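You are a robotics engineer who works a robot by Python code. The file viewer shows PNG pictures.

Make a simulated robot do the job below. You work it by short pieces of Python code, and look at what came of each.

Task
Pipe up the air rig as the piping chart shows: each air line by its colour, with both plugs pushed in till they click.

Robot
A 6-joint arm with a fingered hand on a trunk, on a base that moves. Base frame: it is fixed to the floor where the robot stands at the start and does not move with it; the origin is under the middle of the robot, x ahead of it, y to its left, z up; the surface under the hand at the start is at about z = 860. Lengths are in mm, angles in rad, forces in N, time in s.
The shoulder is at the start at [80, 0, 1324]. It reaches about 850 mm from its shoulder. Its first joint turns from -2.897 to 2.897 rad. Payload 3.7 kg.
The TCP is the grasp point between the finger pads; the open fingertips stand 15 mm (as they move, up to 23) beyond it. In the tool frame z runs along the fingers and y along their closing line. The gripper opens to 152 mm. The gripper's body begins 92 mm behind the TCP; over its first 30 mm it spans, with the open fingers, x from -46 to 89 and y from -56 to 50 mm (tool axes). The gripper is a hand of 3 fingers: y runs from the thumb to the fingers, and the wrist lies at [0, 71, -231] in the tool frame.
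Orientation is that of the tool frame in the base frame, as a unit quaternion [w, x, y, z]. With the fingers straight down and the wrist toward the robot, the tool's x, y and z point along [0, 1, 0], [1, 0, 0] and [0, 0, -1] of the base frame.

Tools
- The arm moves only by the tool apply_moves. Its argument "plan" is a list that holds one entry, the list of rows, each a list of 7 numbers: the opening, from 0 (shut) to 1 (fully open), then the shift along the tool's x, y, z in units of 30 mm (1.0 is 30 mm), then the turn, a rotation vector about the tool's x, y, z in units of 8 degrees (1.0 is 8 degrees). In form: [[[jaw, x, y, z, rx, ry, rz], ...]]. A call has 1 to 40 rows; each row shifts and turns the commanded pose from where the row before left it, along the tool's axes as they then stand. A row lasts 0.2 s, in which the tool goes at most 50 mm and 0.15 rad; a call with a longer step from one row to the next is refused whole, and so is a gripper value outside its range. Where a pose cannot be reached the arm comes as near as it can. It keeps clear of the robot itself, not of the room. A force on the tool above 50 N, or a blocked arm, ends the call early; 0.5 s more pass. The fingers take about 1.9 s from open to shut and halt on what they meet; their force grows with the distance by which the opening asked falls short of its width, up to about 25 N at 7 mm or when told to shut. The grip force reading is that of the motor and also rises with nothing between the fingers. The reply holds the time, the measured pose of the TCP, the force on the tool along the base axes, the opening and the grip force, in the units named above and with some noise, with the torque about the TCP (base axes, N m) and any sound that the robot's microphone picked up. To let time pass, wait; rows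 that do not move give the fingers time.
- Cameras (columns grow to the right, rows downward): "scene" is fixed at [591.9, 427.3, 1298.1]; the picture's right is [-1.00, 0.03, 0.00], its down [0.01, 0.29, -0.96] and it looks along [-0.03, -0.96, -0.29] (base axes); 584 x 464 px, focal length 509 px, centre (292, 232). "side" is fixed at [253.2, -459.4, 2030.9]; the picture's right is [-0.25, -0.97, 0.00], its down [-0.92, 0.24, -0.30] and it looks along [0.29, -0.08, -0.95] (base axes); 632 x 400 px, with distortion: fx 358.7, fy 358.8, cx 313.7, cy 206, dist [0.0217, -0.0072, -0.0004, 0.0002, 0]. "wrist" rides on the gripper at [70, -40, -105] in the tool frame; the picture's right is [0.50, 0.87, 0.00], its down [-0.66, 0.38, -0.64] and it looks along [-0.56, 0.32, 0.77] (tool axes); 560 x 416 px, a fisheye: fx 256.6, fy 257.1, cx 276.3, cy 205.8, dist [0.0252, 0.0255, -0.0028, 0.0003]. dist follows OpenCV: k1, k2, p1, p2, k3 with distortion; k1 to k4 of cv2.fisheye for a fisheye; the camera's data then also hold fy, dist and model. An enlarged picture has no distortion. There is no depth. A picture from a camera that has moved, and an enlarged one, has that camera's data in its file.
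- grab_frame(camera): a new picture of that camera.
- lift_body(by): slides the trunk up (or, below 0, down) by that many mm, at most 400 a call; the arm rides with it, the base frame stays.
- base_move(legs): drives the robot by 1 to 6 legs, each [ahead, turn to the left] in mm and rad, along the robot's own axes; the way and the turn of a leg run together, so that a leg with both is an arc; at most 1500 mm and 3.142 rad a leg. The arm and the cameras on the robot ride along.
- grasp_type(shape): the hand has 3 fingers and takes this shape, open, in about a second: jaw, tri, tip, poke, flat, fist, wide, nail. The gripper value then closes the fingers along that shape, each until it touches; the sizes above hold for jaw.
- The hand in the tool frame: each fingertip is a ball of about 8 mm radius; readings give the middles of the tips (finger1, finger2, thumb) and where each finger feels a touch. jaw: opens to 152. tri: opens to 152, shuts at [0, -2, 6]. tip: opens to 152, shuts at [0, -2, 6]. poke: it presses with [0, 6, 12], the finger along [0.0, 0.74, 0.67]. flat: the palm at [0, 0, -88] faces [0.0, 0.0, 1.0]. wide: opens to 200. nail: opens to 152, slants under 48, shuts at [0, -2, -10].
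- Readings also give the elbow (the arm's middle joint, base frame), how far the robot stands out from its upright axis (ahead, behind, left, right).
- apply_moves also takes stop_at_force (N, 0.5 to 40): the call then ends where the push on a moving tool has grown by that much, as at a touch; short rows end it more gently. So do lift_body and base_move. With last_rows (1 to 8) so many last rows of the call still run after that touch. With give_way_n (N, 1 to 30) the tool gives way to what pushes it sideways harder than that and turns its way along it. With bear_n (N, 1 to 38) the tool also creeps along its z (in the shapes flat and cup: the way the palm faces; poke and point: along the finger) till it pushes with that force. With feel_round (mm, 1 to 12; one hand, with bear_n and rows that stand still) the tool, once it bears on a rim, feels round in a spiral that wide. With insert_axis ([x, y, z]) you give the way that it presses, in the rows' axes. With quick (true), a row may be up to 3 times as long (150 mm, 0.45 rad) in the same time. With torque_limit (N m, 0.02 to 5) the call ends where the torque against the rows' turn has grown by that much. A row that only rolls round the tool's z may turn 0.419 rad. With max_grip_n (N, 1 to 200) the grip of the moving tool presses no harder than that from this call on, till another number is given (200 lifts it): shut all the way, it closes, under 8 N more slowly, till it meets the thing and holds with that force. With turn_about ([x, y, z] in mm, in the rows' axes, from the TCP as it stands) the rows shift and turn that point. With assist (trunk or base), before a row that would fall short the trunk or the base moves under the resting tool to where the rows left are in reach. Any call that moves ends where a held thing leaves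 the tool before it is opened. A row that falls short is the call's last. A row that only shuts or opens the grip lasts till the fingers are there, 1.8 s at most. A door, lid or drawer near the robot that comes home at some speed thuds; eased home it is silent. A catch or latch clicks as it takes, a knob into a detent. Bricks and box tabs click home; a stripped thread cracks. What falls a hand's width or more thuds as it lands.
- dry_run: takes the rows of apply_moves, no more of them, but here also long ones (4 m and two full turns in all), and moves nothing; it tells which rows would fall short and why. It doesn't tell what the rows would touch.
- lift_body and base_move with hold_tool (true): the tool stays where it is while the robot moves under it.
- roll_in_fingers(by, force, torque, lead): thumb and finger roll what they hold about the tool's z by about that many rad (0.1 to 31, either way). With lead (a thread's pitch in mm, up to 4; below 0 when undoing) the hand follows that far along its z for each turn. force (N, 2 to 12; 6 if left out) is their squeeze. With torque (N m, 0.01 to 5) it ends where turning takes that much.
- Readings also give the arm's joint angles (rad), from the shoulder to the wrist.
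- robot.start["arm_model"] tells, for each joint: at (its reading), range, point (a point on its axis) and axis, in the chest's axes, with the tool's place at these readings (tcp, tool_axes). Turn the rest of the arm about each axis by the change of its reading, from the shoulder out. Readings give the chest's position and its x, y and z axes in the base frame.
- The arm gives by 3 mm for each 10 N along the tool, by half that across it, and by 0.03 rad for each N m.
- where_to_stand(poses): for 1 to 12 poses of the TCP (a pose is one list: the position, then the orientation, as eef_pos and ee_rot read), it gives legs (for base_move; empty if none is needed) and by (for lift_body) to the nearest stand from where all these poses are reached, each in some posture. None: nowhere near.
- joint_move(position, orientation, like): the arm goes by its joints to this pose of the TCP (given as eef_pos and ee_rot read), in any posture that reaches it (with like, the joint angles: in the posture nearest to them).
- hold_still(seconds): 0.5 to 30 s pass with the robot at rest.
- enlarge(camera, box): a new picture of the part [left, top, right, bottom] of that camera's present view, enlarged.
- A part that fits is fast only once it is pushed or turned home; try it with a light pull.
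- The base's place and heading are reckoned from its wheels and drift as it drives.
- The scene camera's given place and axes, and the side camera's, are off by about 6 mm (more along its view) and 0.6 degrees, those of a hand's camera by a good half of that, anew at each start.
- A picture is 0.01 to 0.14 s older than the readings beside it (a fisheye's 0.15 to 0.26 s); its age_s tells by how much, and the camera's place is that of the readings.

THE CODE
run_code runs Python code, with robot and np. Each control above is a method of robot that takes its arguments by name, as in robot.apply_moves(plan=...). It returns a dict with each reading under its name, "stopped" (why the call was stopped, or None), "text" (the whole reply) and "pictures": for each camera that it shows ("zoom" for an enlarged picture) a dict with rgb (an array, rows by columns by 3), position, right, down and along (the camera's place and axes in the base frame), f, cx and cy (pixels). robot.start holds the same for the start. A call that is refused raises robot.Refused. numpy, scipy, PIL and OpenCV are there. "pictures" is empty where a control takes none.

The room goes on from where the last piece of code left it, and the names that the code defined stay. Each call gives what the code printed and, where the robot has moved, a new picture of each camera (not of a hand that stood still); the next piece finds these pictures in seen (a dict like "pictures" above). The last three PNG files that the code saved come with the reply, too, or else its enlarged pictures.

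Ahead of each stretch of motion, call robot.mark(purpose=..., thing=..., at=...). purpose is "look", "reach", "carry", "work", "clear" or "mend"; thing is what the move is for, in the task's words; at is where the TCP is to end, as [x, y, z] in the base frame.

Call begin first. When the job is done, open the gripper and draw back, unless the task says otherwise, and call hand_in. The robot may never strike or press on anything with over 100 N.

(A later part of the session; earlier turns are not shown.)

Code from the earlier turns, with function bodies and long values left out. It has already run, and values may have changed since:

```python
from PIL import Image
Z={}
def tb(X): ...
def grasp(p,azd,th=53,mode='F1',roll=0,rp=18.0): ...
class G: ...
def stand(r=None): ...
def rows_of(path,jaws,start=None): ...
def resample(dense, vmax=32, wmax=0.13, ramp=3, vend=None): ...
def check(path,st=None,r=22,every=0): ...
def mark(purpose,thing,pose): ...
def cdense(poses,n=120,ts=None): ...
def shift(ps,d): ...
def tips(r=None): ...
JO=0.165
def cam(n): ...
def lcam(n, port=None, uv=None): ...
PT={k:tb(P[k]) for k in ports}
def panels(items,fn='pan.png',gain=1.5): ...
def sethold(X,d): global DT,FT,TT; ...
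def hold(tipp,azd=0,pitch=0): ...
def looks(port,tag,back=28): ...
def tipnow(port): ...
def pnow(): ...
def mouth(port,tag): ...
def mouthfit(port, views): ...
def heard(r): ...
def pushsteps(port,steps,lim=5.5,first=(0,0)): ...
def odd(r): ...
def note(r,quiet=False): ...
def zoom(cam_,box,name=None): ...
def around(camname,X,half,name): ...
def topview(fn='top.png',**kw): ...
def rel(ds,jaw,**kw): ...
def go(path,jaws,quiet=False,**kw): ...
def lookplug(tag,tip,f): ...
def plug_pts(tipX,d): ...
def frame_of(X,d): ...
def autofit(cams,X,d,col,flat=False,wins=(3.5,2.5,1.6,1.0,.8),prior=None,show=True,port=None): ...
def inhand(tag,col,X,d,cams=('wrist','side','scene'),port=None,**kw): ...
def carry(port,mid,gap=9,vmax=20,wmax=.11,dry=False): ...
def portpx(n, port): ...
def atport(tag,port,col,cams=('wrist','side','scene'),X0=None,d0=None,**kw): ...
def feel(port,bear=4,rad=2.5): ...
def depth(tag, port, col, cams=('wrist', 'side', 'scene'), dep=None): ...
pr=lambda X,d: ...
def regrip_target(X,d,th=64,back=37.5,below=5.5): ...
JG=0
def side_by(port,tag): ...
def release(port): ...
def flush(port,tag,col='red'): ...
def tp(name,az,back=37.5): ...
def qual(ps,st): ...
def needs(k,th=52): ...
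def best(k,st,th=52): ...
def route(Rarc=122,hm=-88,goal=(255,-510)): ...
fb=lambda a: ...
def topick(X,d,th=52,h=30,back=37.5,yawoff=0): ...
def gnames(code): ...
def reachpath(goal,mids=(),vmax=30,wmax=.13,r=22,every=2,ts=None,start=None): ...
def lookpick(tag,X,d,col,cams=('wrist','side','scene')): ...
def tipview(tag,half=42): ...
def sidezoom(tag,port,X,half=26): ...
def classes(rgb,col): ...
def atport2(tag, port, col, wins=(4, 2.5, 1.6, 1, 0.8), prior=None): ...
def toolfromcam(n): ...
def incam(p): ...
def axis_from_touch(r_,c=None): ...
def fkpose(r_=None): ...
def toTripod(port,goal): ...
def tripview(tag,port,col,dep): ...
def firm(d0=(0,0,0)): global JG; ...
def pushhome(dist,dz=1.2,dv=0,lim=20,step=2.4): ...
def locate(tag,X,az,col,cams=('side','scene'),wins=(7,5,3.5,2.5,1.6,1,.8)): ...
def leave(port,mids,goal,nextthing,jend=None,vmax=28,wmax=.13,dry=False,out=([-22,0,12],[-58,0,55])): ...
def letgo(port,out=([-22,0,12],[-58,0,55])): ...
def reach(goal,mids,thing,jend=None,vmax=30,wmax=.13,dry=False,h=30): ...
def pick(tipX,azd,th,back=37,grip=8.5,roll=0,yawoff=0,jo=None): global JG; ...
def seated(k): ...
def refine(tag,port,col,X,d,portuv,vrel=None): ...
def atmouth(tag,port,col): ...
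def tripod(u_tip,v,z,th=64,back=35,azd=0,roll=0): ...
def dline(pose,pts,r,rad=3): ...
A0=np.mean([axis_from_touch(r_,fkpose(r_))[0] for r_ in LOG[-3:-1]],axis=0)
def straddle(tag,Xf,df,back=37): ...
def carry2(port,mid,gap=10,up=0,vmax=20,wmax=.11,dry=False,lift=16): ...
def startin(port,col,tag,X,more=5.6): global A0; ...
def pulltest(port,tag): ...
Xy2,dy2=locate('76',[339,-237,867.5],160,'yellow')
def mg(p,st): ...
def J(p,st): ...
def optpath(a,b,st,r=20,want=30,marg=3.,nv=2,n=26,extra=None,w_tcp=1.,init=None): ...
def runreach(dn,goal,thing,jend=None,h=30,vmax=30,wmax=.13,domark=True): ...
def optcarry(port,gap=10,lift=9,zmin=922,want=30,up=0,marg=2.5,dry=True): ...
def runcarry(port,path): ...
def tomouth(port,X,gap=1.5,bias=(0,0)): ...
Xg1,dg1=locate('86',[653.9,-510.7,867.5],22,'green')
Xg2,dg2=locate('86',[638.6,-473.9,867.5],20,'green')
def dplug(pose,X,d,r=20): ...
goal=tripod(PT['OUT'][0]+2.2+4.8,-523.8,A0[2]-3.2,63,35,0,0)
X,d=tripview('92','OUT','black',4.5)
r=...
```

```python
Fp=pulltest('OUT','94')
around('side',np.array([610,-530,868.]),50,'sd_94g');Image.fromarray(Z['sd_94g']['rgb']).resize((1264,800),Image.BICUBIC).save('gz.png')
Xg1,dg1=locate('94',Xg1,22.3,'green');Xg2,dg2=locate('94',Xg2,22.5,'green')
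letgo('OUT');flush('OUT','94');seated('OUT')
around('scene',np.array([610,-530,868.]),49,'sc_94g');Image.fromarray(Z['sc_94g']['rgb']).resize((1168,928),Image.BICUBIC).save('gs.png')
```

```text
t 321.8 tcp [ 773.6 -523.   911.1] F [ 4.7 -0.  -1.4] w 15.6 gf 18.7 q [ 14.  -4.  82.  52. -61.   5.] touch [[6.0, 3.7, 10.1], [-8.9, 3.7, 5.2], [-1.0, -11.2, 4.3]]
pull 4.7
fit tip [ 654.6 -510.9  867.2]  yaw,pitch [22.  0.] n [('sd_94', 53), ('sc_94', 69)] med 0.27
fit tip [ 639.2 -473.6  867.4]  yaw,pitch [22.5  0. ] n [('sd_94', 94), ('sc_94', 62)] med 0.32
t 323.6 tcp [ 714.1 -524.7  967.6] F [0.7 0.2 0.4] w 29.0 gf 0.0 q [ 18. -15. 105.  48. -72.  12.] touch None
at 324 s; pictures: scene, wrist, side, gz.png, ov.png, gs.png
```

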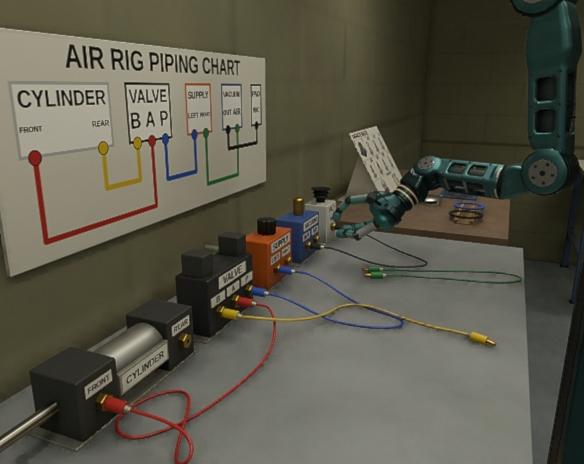

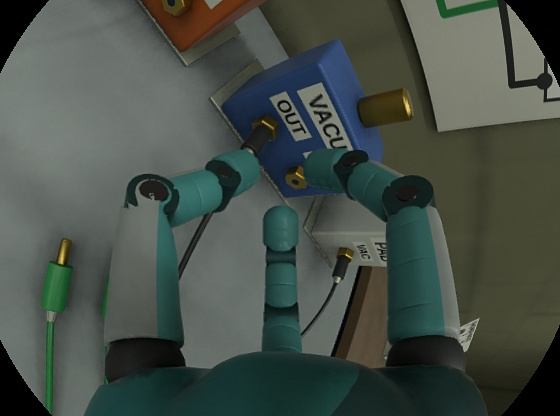

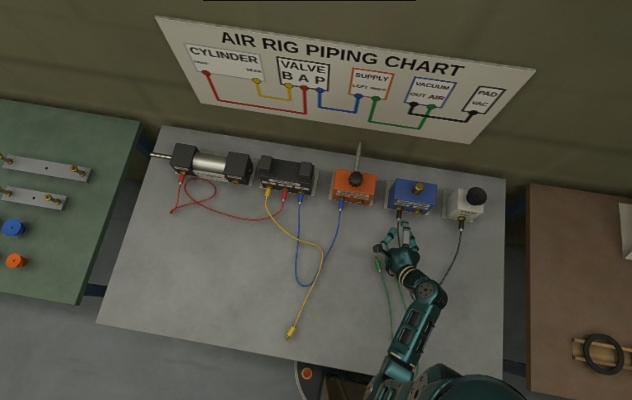

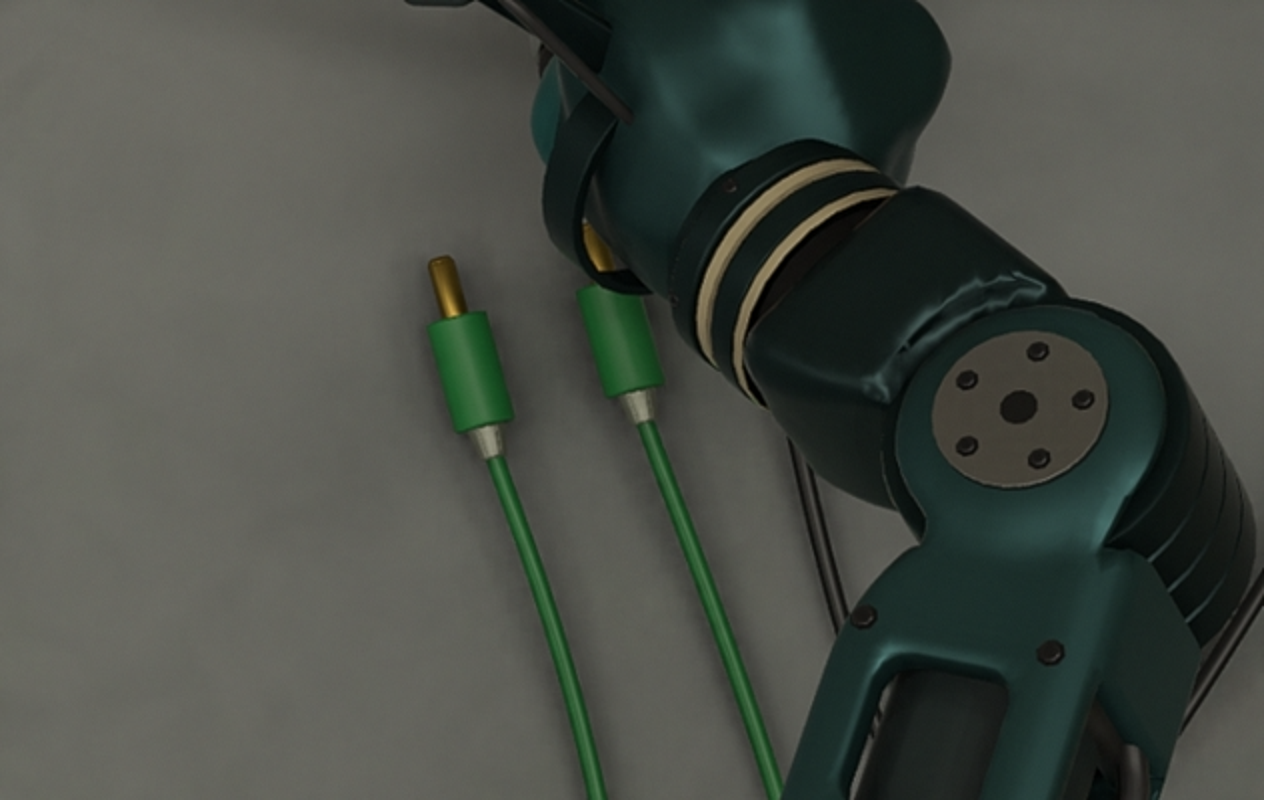

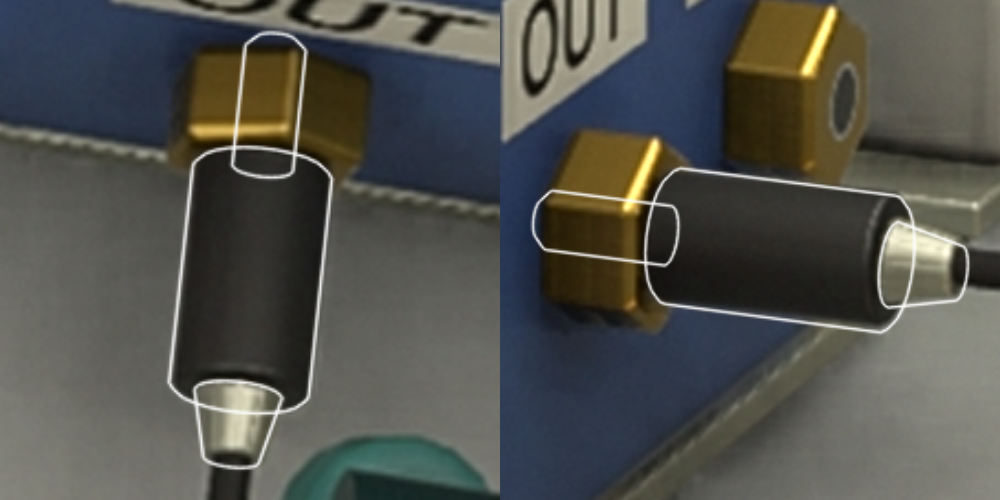

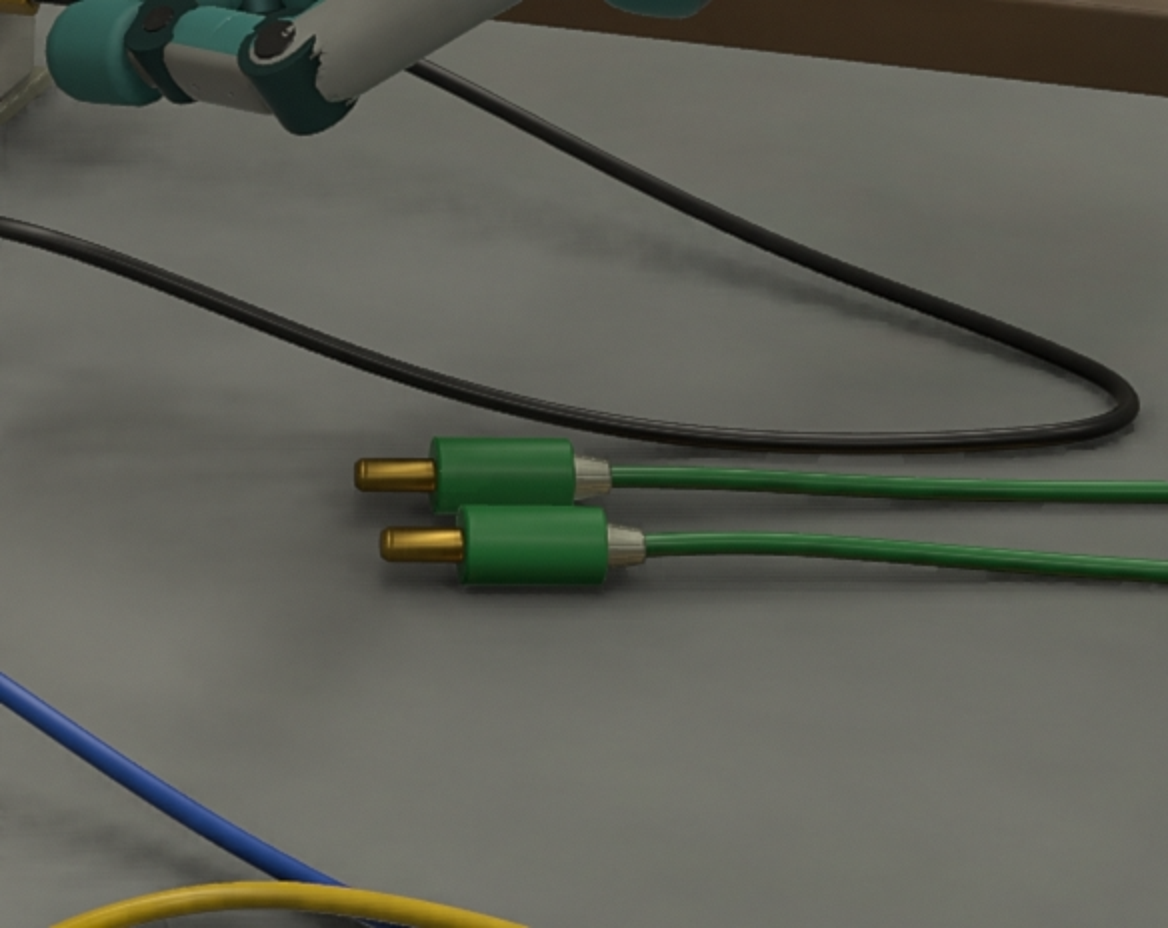

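```python
st=stand()
goal=topick(Xg2+[1.5,1.5,0],dg2,th=52,h=26,back=37)
print(J(goal,st),J(shift(goal,[0,0,-26]),st),dplug(shift(goal,[0,0,-26]),Xg1,dg1))
for du in (-45,-90):
    s_=(st[0]+du,)+st[1:];print(du,J(goal,s_),J(shift(goal,[0,0,-26]),s_),[J(tripod(827,PT[k][1],904.5,63),s_) for k in ('RIGHT','AIR')])
pth=resample(cdense([G.cmd,grasp([660,-500,935],12,57),goal]),vmax=24,wmax=.12,ramp=2);check(pth,every=1)
rows_=rows_of(pth+[shift(goal,[0,0,-13]),shift(goal,[0,0,-26])],JO,start=G.cmd);r_=robot.dry_run(plan=[rows_]);print(r_['text'])
```

```text
[28, -19, 102, 42, -96, -9] [28, -18, 95, 41, -92, -13] (2.1, 'f2dist')
-45 [22, -13, 97, 43, -93, -4] [22, -11, 90, 43, -89, -7] [[-12, 6, 70, 44, -40, 25], [21, 10, 64, 53, -64, -3]]
-90 [18, -6, 91, 43, -91, 0] [18, -5, 84, 43, -86, -4] [[-11, 15, 57, 48, -39, 20], [19, 19, 51, 55, -59, -5]]
rows 8 qmin [ 18. -19. 102.  42. -96.  -9.] qmax [ 28. -15. 107.  48. -74.  11.] max dq 5.1 margin 19.1 clear (29.9, 'table', 'thdj') 7
   0 [ 708.2 -519.3  965. ] [ 18. -15. 105.  48. -74.  11.] (40.4, 'hoseOUT', 'f2tip')
   1 [ 693.6 -512.8  960.5] [ 20. -16. 106.  48. -78.   9.] (39.4, 'hoseOUT', 'f2tip')
   2 [ 675.7 -505.5  953.4] [ 22. -17. 107.  47. -83.   7.] (43.6, 'hoseOUT', 'f2tip')
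   3 [ 657.9 -499.4  944.8] [ 23. -18. 107.  47. -88.   3.] (52.7, 'hoseOUT', 'f2tip')
   4 [ 640.8 -494.3  934.3] [ 25. -18. 106.  45. -91.  -0.] (57.5, 'table', 'f2dj')
   5 [ 624.7 -490.   921.9] [ 26. -19. 105.  44. -94.  -4.] (45.8, 'table', 'f2dj')
   6 [ 612.5 -487.3  911. ] [ 28. -19. 103.  42. -95.  -7.] (35.4, 'table', 'f2dj')
   7 [ 606.6 -486.2  905.3] [ 28. -19. 102.  42. -96.  -9.] (29.9, 'table', 'thdj')
every row is in reach
fingertips at the last pose, as now bent (base frame): [[362.0, -695.0, 893.0], [340.0, -713.0, 867.0], [342.0, -675.0, 867.0]]
at 324 s; pictures: scene, wrist, side
```

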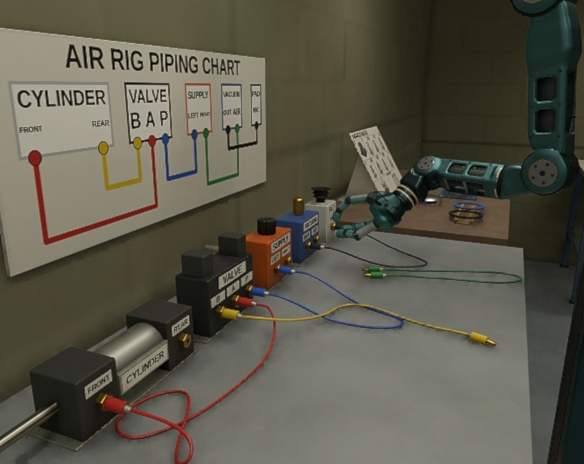

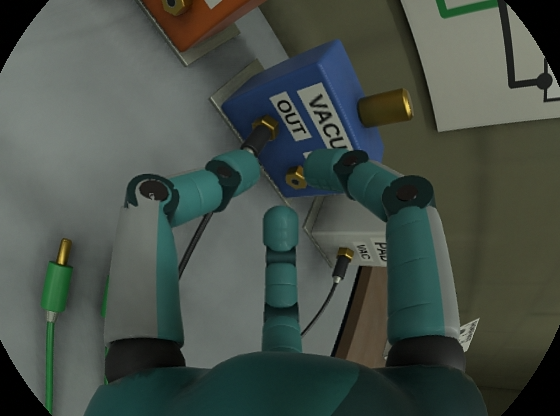

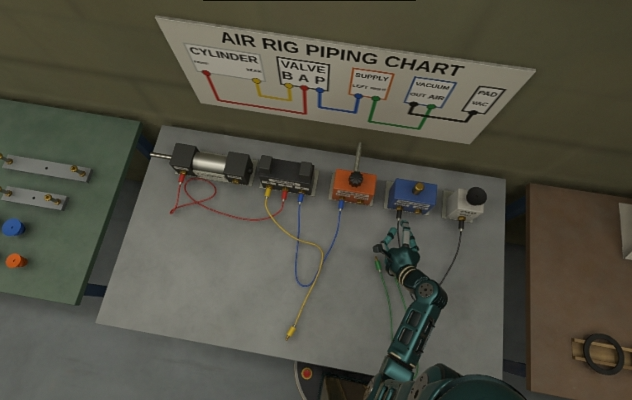

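```python
Xy2,dy2=locate('95',Xy2,158.6,'yellow');azy=np.degrees(np.arctan2(dy2[1],dy2[0]));piny=np.r_[(Xy2-37*dy2)[:2],868.5]
for du in (-85,-95,-105,-115):
    s_=(st[0]+du,)+st[1:]
    for th,yo in ((52,0),(52,-6),(54,-6)):
        print(du,th,yo,J(grasp(piny,azy+yo,th,rp=16),s_),[J(grasp(piny+[0,0,h_],azy+yo,th,rp=16),s_)[4] for h_ in (10,20,30)])
```

```text
fit tip [ 339.6 -237.1  867. ]  yaw,pitch [158.7   0. ] n [('sd_95', 75), ('sc_95', 99)] med 0.13
-85 52 0 [-43, 24, 44, 6, -111, -73] [-115, -118, -121]
-85 52 -6 [-41, 21, 50, 10, -113, -69] [-116, -119, -122]
-85 54 -6 [-40, 22, 46, 10, -112, -71] [-115, -118, -121]
-95 52 0 [-42, 26, 40, 6, -110, -75] [-113, -117, -120]
-95 52 -6 [-40, 23, 47, 9, -112, -70] [-115, -118, -121]
-95 54 -6 [-40, 24, 42, 10, -110, -72] [-114, -117, -120]
-105 52 0 [-41, 29, 36, 5, -108, -76] [-112, -115, -119]
-105 52 -6 [-39, 25, 43, 8, -110, -71] [-114, -117, -120]
-105 54 -6 [-39, 27, 38, 9, -108, -73] [-112, -116, -119]
-115 52 0 [-40, 32, 29, 4, -105, -77] [-110, -114, -117]
-115 52 -6 [-39, 27, 38, 7, -108, -72] [-112, -116, -119]
-115 54 -6 [-38, 30, 32, 8, -106, -74] [-111, -114, -118]
at 324 s; pictures: ov.png
```

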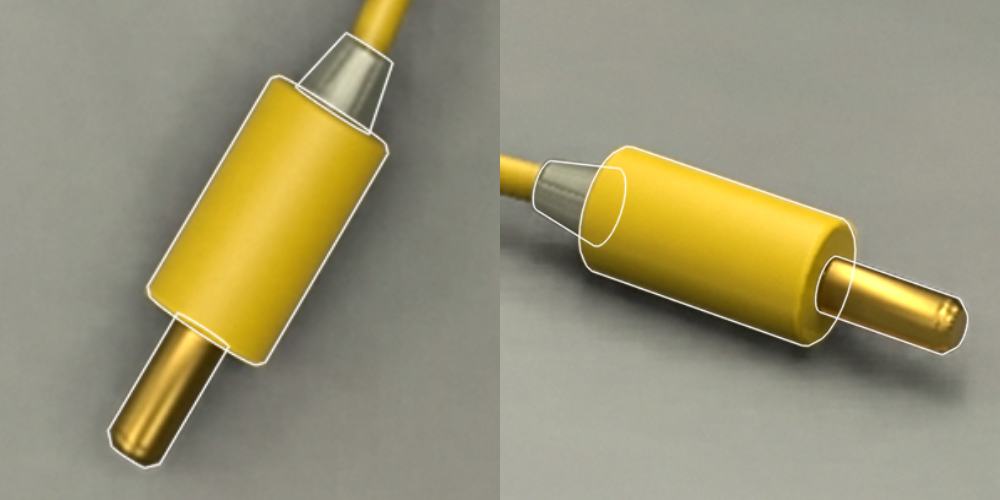

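```python
G.thing='green air line';mark('reach','green air line plug',shift(goal,[0,0,-26]))
r=note(robot.base_move(legs=[[-112,0]]));print(stand());G.cmd=None
goal=topick(Xg2+[1.5,1.5,0],dg2,th=52,h=26,back=37)
r=runreach(cdense([fkpose(),goal]),goal,'green air line',jend=JO,h=26,vmax=20,wmax=.1,domark=False)
o=lookpick('96',Xg2,dg2,'green');tipview('96');straddle('96',Xg2,dg2)
```

```text
t 325.3 tcp [ 603.1 -520.   967.6] F [-0.4 -0.3  0.2] w 29.0 gf 0.1 q [ 18. -15. 105.  48. -72.  12.] touch None
(np.float64(136.23001493559838), np.float64(-509.6545267351597), np.float64(-1.67264371347072), np.float64(1476.2))
rows 7 qmin [ 17. -14.  87.  43. -90.   0.] qmax [ 19.  -2. 103.  48. -74.  10.] max dq 4.4 margin 25.1 clear (30.5, 'table', 'thdj') 5
t 326.8 tcp [ 609.3 -486.9  904.7] F [-1.3 -0.3  0. ] w 24.4 gf 0.1 q [ 17.  -2.  87.  43. -90.   0.] touch None
err [ 2.2 -0.6 -0.3]
fixed: fit tip [ 639.1 -473.7  867.4]  yaw,pitch [22.5  0. ] n [('sd_96', 75), ('sc_96', 76)] med 0.25
wrist: fit tip [ 639.7 -470.3  868. ]  yaw,pitch [23.9 -0. ] n [('w96_', 43)] med 0.04
[[ 624.9 -479.9  916.9]
 [ 613.6 -504.   892.9]
 [ 600.6 -471.2  892.5]]
plug raised [473.8 392.1] tips [array([456.5, 366.1]), array([475.6, 412.7])] px/mm 3.7379286878831977
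at 327 s; pictures: scene, wrist, side, ov.png, tips.png
```

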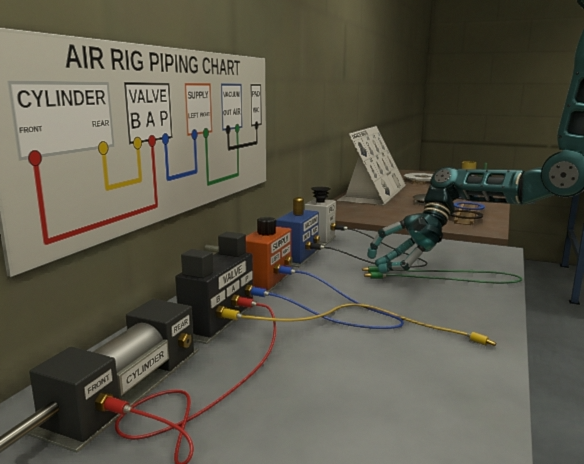

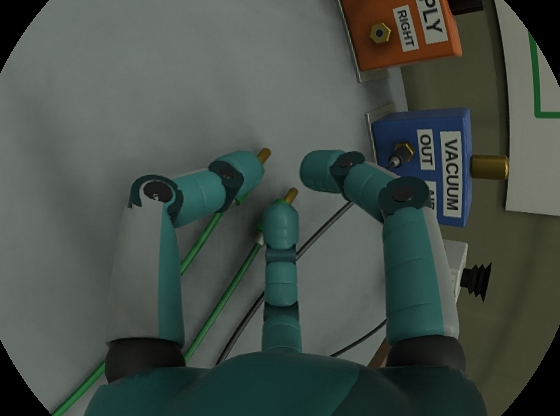

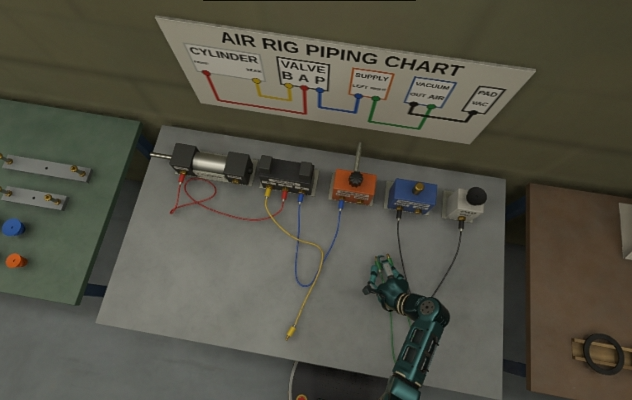

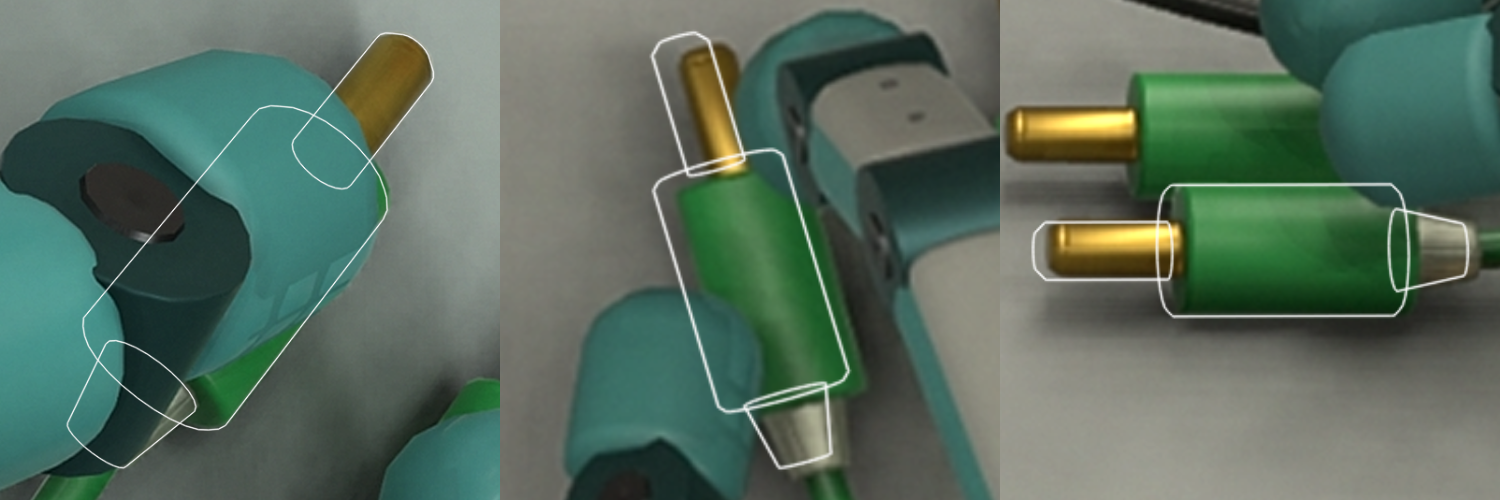

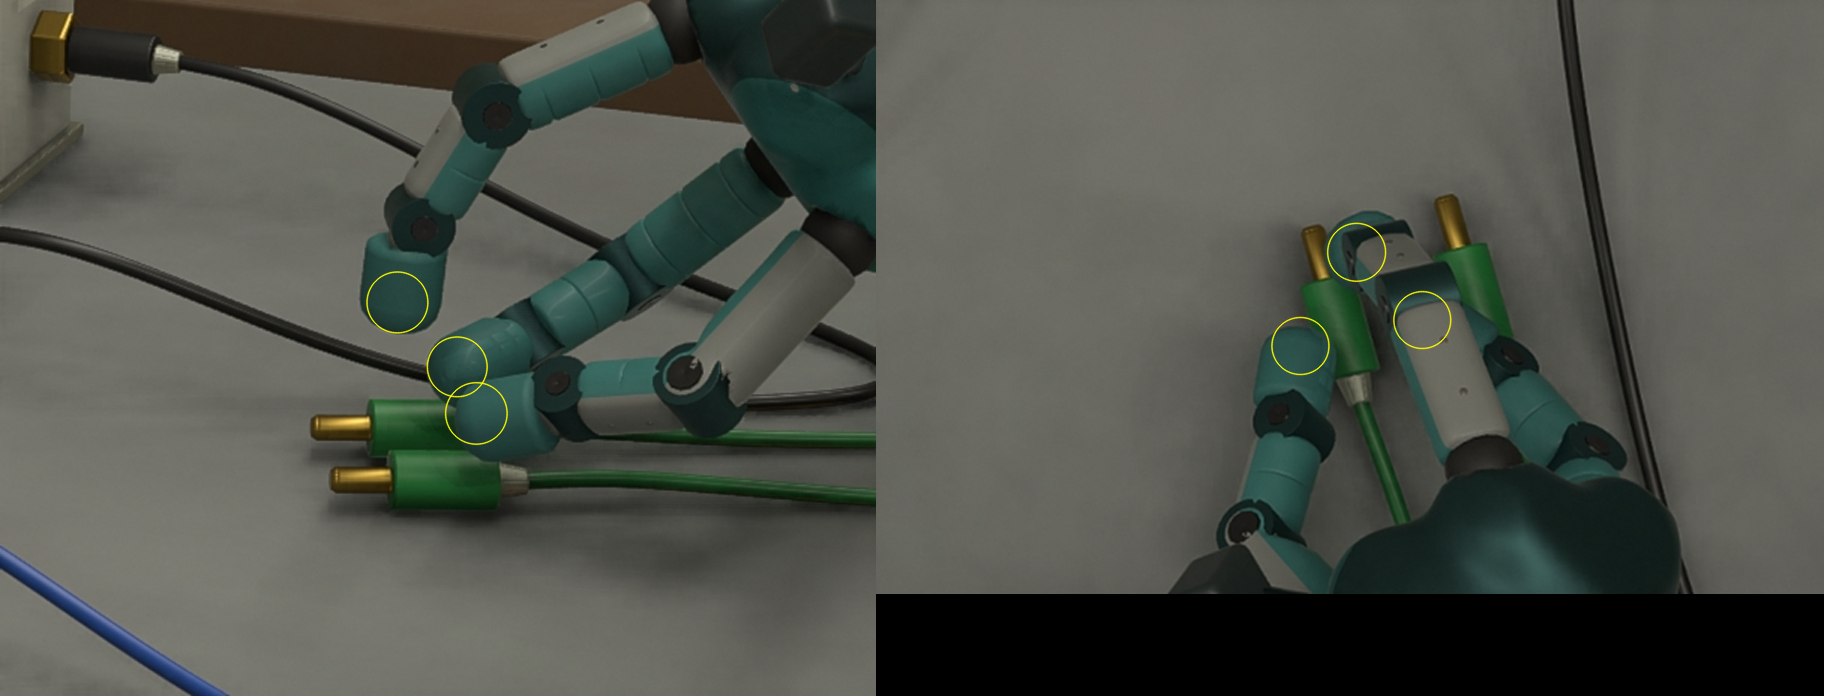

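```python
Xp=np.array([640.7,-471.4,868]);res_=pick(Xp,23,52,back=37.5)
if res_:
    pin,f=res_;X,d=inhand('97','green',Xp,f,cams=('wrist',),flat=True)
    path2=optcarry('RIGHT',zmin=912,want=28,marg=3)
```

```text
>> ["stopped in row 9: the force on the tool changed by as much as was asked; the commanded pose now lies on the row's line, as far along as the tool got"]
down [[620.6, -479.2, 894.0], [609.7, -503.3, 869.7], [596.9, -471.0, 869.7]] pin [ 606.2 -486.1  869.3] [None, None, [-4.8, -22.2, 14.7]] 24.6 0.1
t 330.5 tcp [ 605.3 -487.8  879.4] F [0.  0.2 2.2] w 20.3 gf 7.6 q [ 18.  -1.  80.  43. -86.  -5.] touch [None, [-10.9, 1.7, 5.5], [-4.8, -13.1, 7.7]]
t 331.0 tcp [ 605.2 -487.7  879.4] F [-0.   0.7  2.1] w 18.7 gf 8.4 q [ 18.  -1.  80.  43. -86.  -5.] touch [[3.1, 1.5, 10.0], [-10.7, 2.8, 5.0], [-3.8, -12.4, 7.0]]
[[6.1, 3.2, 1.9], [-13.1, 8.2, 4.6], [0.3, -16.6, 5.2]] [[610.3, -485.2, 883.7], [609.8, -500.6, 870.9], [598.8, -474.7, 869.8]]
fit tip [ 641.8 -471.4  868. ]  yaw,pitch [23.3 -0. ] n [('w97_', 44)] med 0.15
theta eff 52.3 pinch behind tip 40.9 pinch off axis [ 0.  -0.   2.4]
rows 15 qmin [-10.  -2.  69.  36. -87.  -4.] qmax [ 18.  13.  86.  46. -55.  40.] max dq 7.3 margin 27.9 clear (11.4, 'table', 'thdj') 0
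  tip [ 642. -471.  874.] az,pitch [23. -0.] [18, -2, 81, 43, -87, -4] [(11.4, 'table', 'thdj')]
  tip [ 659. -463.  894.] az,pitch [22.  2.] [16, -1, 84, 45, -86, -1] [(29.8, 'table', 'thdj')]
  tip [ 689. -450.  916.] az,pitch [20.  4.] [11, 1, 86, 45, -82, 5] [(49.5, 'table', 'thdj')]
  tip [ 722. -435.  928.] az,pitch [16.  4.] [4, 3, 86, 43, -75, 14] [(59.1, 'hoseOUT', 'f2dj')]
  tip [ 754. -418.  926.] az,pitch [9. 4.] [-4, 6, 82, 38, -65, 27] [(58.3, 'hoseLEFT', 'thdj')]
  tip [ 769. -397.  906.] az,pitch [0. 0.] [-10, 10, 74, 36, -56, 40] [(20.9, 'hoseLEFT', 'thdj')]
  tip [ 785. -397.  905.] az,pitch [ 0. -0.] [-10, 13, 69, 37, -55, 39] [(16.0, 'hoseLEFT', 'thmid')]
  tip [ 785. -397.  905.] az,pitch [-0. -0.] [-10, 13, 69, 37, -55, 39] [(16.0, 'hoseLEFT', 'thmid')]
at 331 s; pictures: scene, wrist, side, ov.png
```

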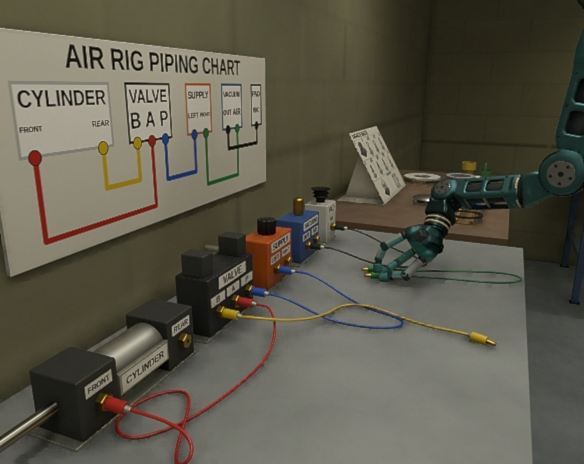

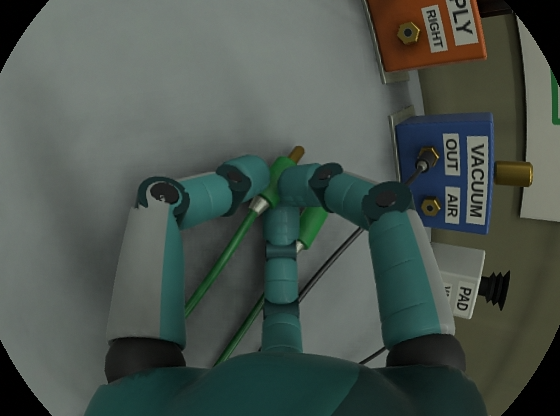

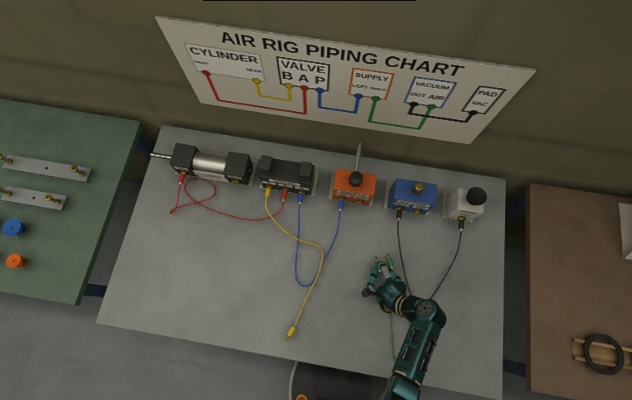

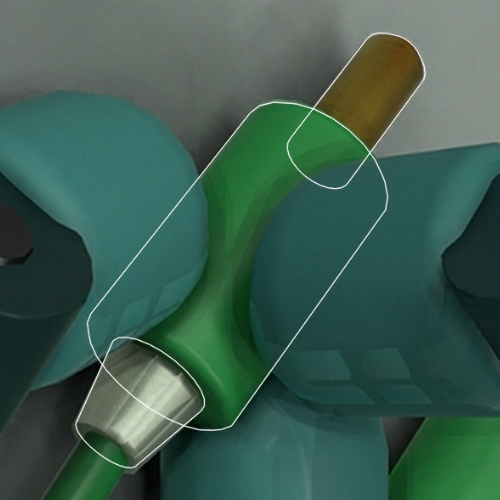

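```python
r=runcarry('RIGHT',path2)
X,d=atport('98','RIGHT','green');G.wshift=G.cs['w98_']['position']-cam('w98_')['position'];print(tb(G.wshift))
sidezoom('98','RIGHT',X)
```

```text
t 334.2 tcp [ 746.2 -397.2  915. ] F [-0.2 -0.1 -0.1] w 18.6 gf 8.6 q [-10.  14.  69.  37. -55.  39.] touch [None, [-11.8, 1.3, 4.7], [-4.6, -10.7, 5.4]]
[[4.7, 3.2, 1.5], [-13.1, 8.2, 4.6], [0.3, -16.6, 5.2]] lag [ 1.2  0.4 -1.4]
w98_ port px [356.1 180.2] score 0.8 shift mm [ 0.2 -2.6]
sd_98 port px [327.3 155.4] score 0.08 shift mm [-0.2  0.2]
sc_98 port px [231.2 231.4] score 0.3 shift mm [0.  0.3]
fit tip [ 783.6 -400.4  903.1] rel [-11.4  -3.3  -1.8] yaw,pitch [-0.9 -0.7] n [('w98_', 40), ('sd_98', 29), ('sc_98', 41)] med 0.28
theta eff 52.8 pinch behind tip 38.4 pinch off axis [0.1 3.1 2.4]
[-1.6 -1.9 -0.4]
port [326.3 193.4] tip [331.8 237.4] px/mm 3.7264240391541814 (396, 632, 3)
at 334 s; pictures: scene, wrist, side, ov.png, sz.png
```

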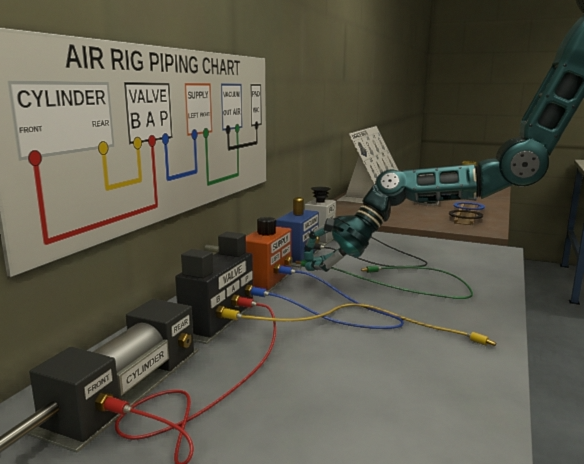

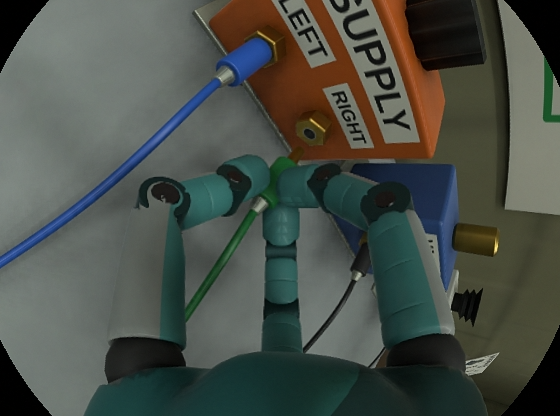

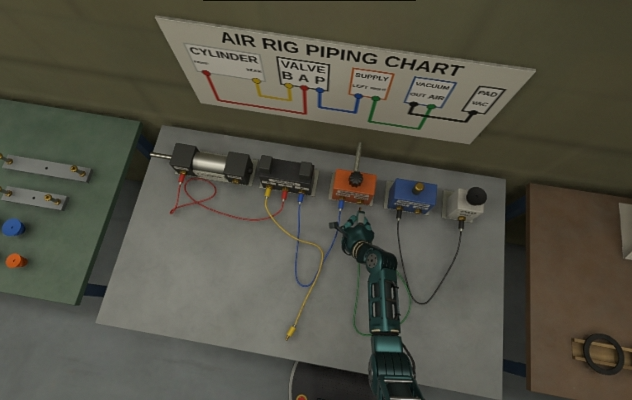

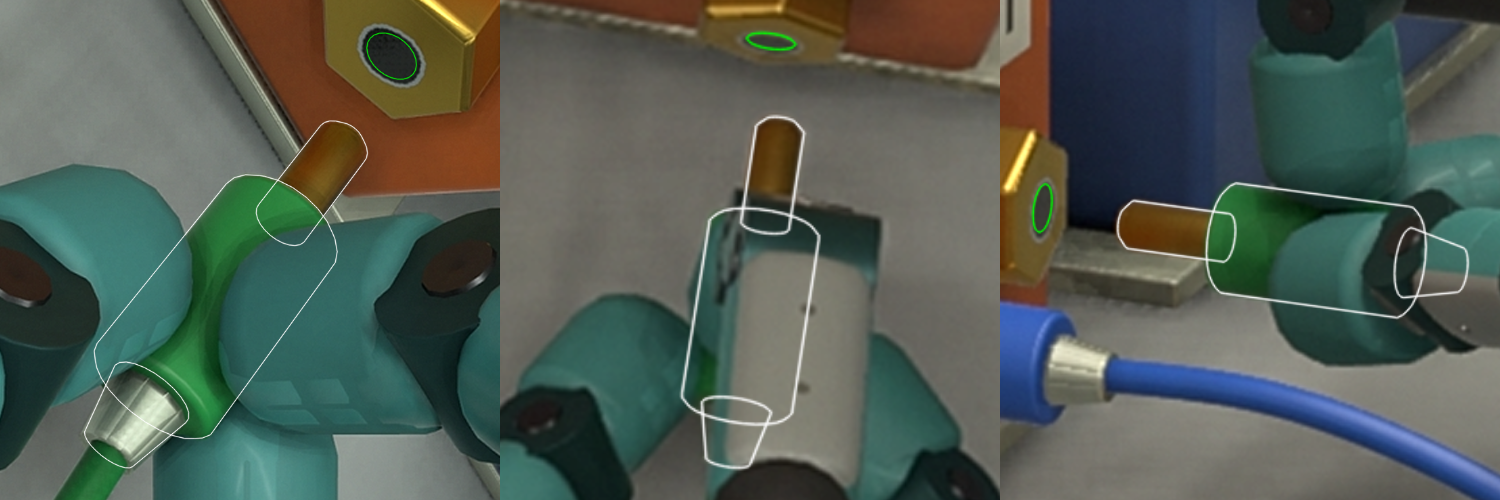

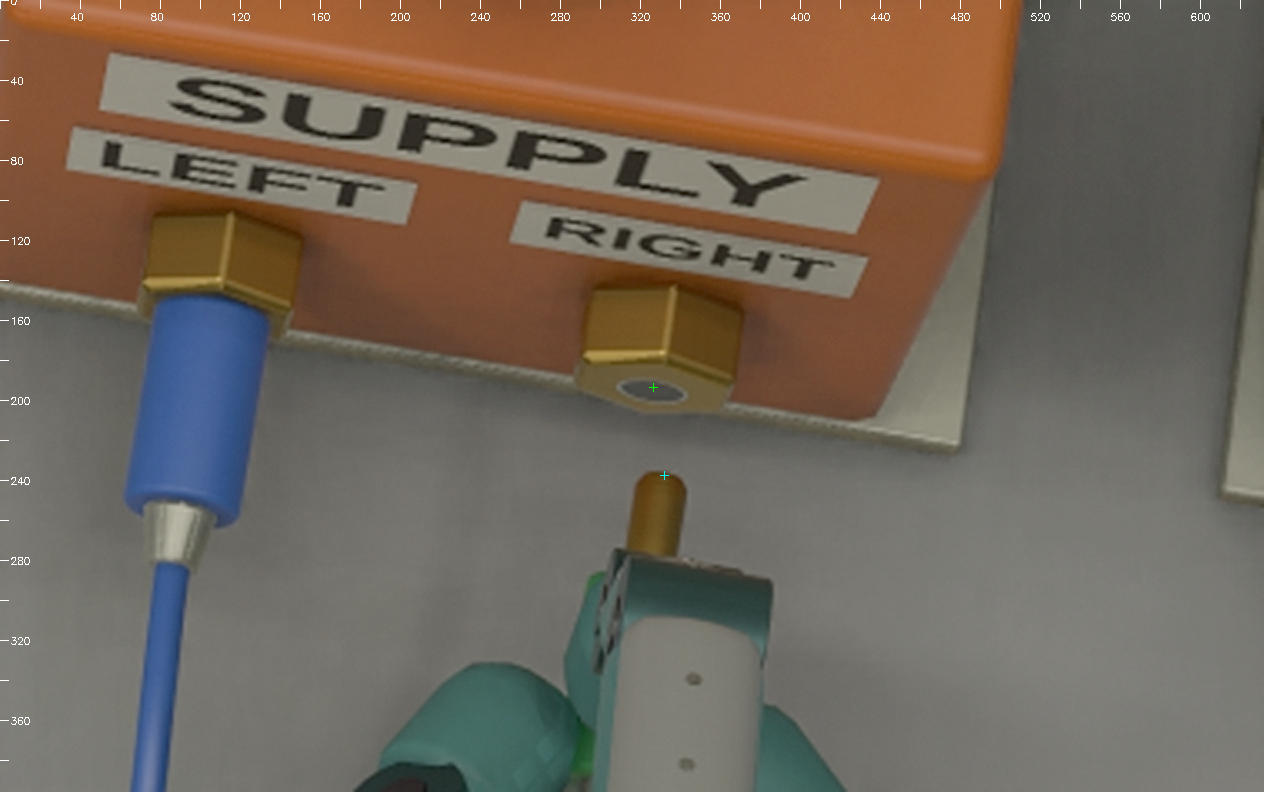

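```python
G.cs['sc_98']=lcam('sc_98','RIGHT',(231.2,231.4))
X,d=refine('98','RIGHT','green',X,d,(325.8,195.2))
r=tomouth('RIGHT',X,bias=(0,.3))
X,d=atmouth('99','RIGHT','green')
```

```text
fit tip [ 783.8 -400.5  903.4] rel [-11.3  -3.3  -1.6] yaw,pitch [-1.6 -1. ] n [('w98_', 35), ('sc_98', 46), ('sd_98z', 31)] med 0.2
theta eff 53.1 pinch behind tip 38.5 pinch off axis [0.1 2.6 1.9]
t 335.3 tcp [ 755.7 -392.8  916.9] F [0.7 1.  0.7] w 18.6 gf 9.0 q [-10.  15.  66.  38. -54.  36.] touch [None, [-11.3, 1.5, 5.1], [-3.5, -11.3, 5.7]]
tip [-1.5  2.1  1. ] [-0.1  0.1]
port score 0.61 [ 1.  -3.8]
wshift [-2.6 -2.5 -1. ] before [-1.6 -1.9 -0.4]
fit tip [ 792.5 -396.1  905. ] rel [-2.6  1.   0.1] yaw,pitch [1.  0.2] n [('w99_', 25), ('sd_99', 28), ('sc_99', 41)] med 0.29
theta eff 53.0 pinch behind tip 37.4 pinch off axis [-0.1  4.4  2.9]
at 335 s; pictures: scene, wrist, side, ov.png
```

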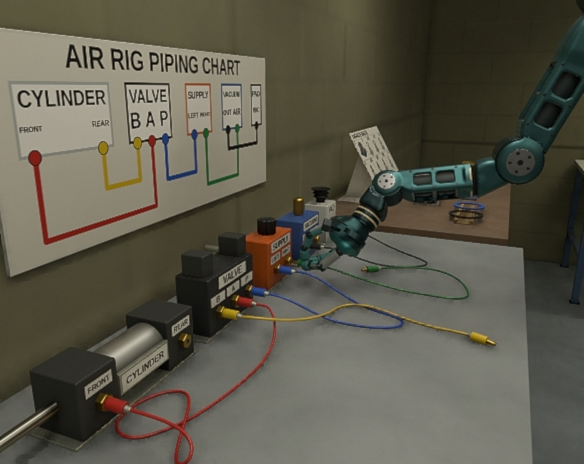

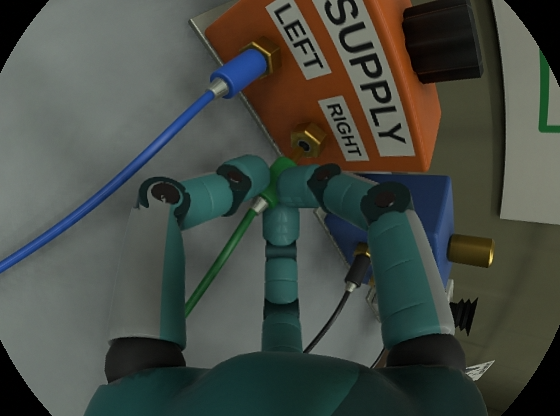

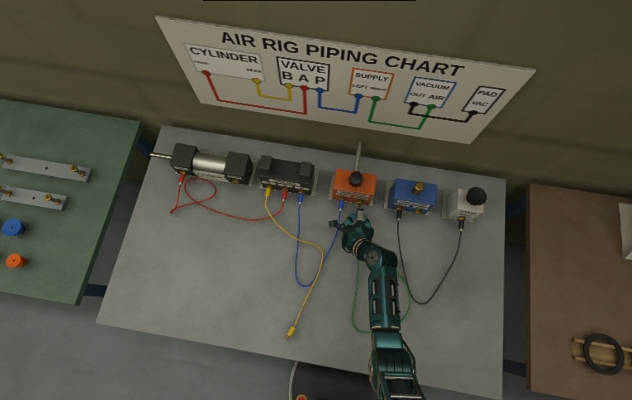

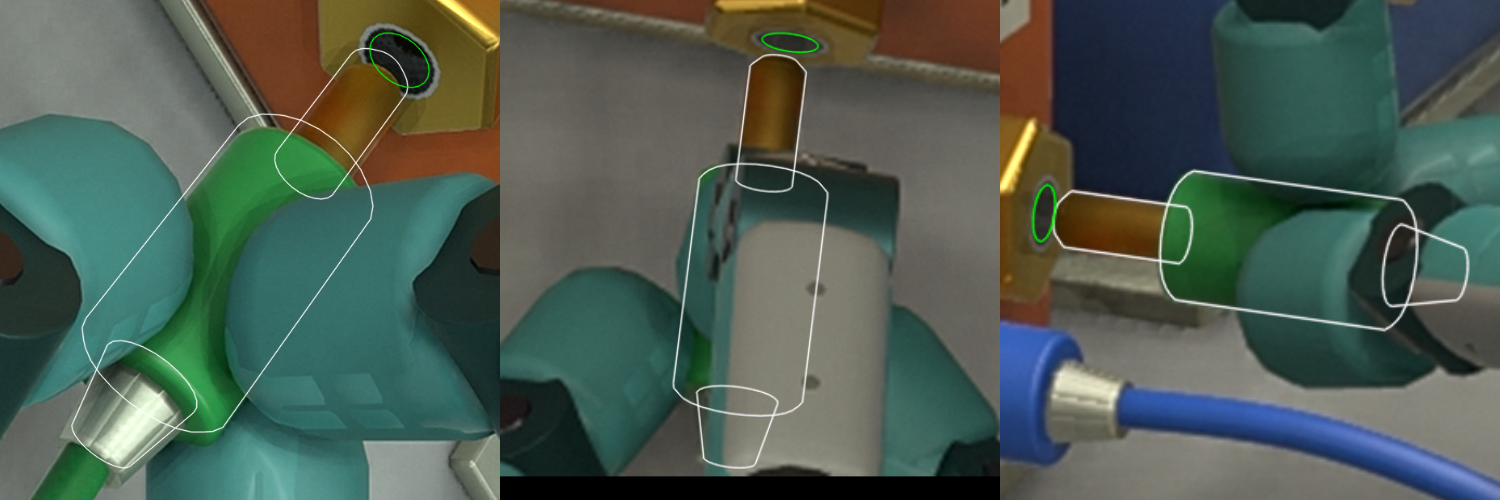

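```python
X=PT['RIGHT']+[-2.2,.9,.1];sethold(X,np.array([1.,0,0]))
X,d=startin('RIGHT','green','100',X,more=6.5)
```

```text
theta eff 53.2 pinch behind tip 37.8 pinch off axis [0.  3.9 2.8]
t 336.6 tcp [ 760.8 -395.1  916.6] F [ 0.3 -0.1 -0.3] w 18.6 gf 8.7 q [-10.  16.  65.  39. -54.  35.] touch [[2.0, 1.2, 8.5], [-10.9, 2.5, 4.3], [-3.6, -11.3, 6.2]]
[[4.7, 3.2, 1.5], [-13.1, 8.2, 4.6], [0.3, -16.6, 5.2]] [ 2.9 -1.3 -0.2]
A0 [ 757.4 -393.1  904.7]
t 337.7 tcp [ 764.2 -393.7  916.5] F [-4.5 -0.1 -0.1] w 19.0 gf 8.2 q [-10.  17.  63.  39. -54.  35.] touch [[1.7, 1.1, 9.1], [-10.6, 1.6, 4.7], [-3.9, -11.4, 5.9]]
[[5.3, 4.1, -1.0], [-13.1, 8.2, 4.6], [0.3, -16.6, 5.2]] [ 6.2 -0.1 -0.5]
fit tip [ 800.4 -397.1  904.9] rel [ 5.3  0.  -0.1] yaw,pitch [ 1.3 -0.6] n [('w100_', 32), ('sc_100', 23), ('sd_100', 18)] med 0.28
at 338 s; pictures: scene, wrist, side, ov.png
```

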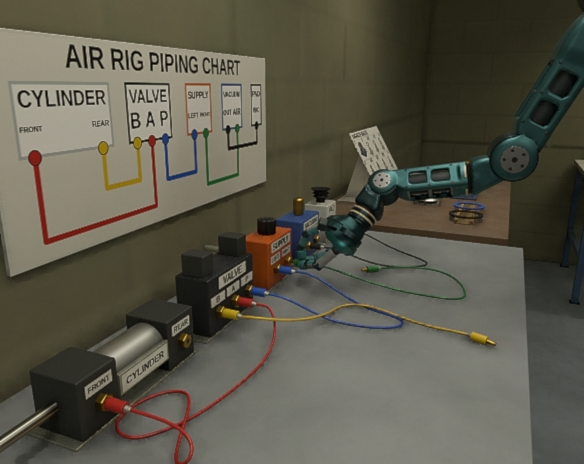

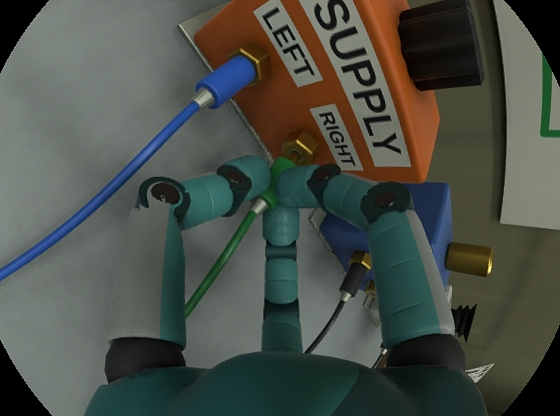

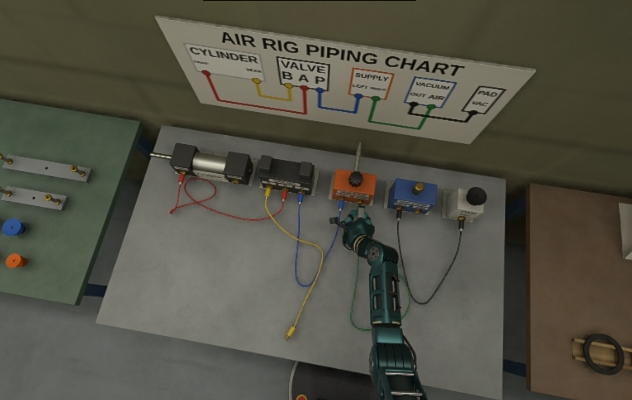

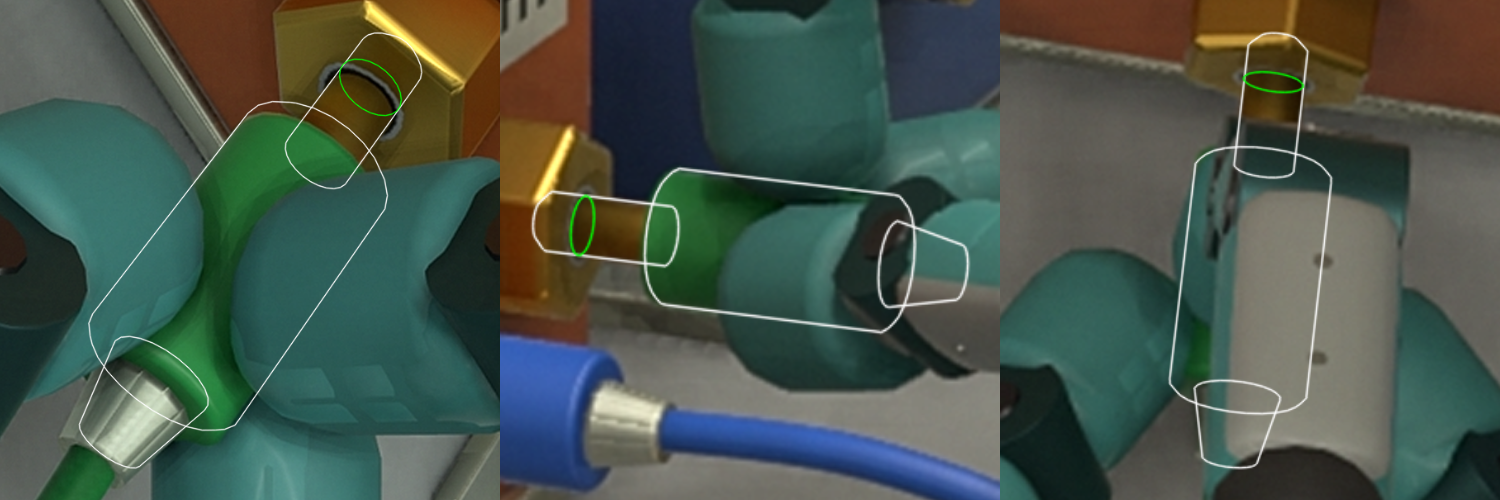

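```python
blueL=[(765,-337.3,905),(745,-338,903),(720,-341,896),(700,-343,886),(670,-345,872)]
goal=tripod(PT['RIGHT'][0]+2.2+5,-393.8,A0[2]-2.6,63,35,3,9)
g_=shift(goal,[0,-3,0]);print(dline(g_,blueL,22),dline(shift(g_,[14,0,2]),blueL,22),J(goal,stand()),J(shift(goal,[25,0,2]),stand()))
if dline(shift(g_,[14,0,2]),blueL,22)[0]>3 and J(shift(goal,[25,0,2]),stand())[4]<-15:
    r=toTripod('RIGHT',goal)
    X,d=tripview('101','RIGHT','green',4.5);print(tips())
```

```text
(6.9, 'thkn') (4.6, 'thkn') [-6, 16, 52, 66, -44, 4] [-6, 22, 42, 69, -43, -1]
t 339.4 tcp [ 762.9 -396.   905.5] F [0.1 0.5 1.3] w 27.0 gf 0.1 q [ -6.  16.  52.  65. -45.   5.] touch [[7.7, 2.8, 9.3], None, None]
err [ 0.6 -1.2  0.8]
fit tip [ 800.4 -397.   905.7] rel [5.3 0.1 0.8] yaw,pitch [1.6 9.8] n [('w101_', 42), ('sc_101', 32), ('sd_101', 68)] med 0.29
[[ 769.6 -397.   915.8]
 [ 764.9 -411.1  892.3]
 [ 761.8 -377.4  896.6]]
at 339 s; pictures: scene, wrist, side, ov.png
```

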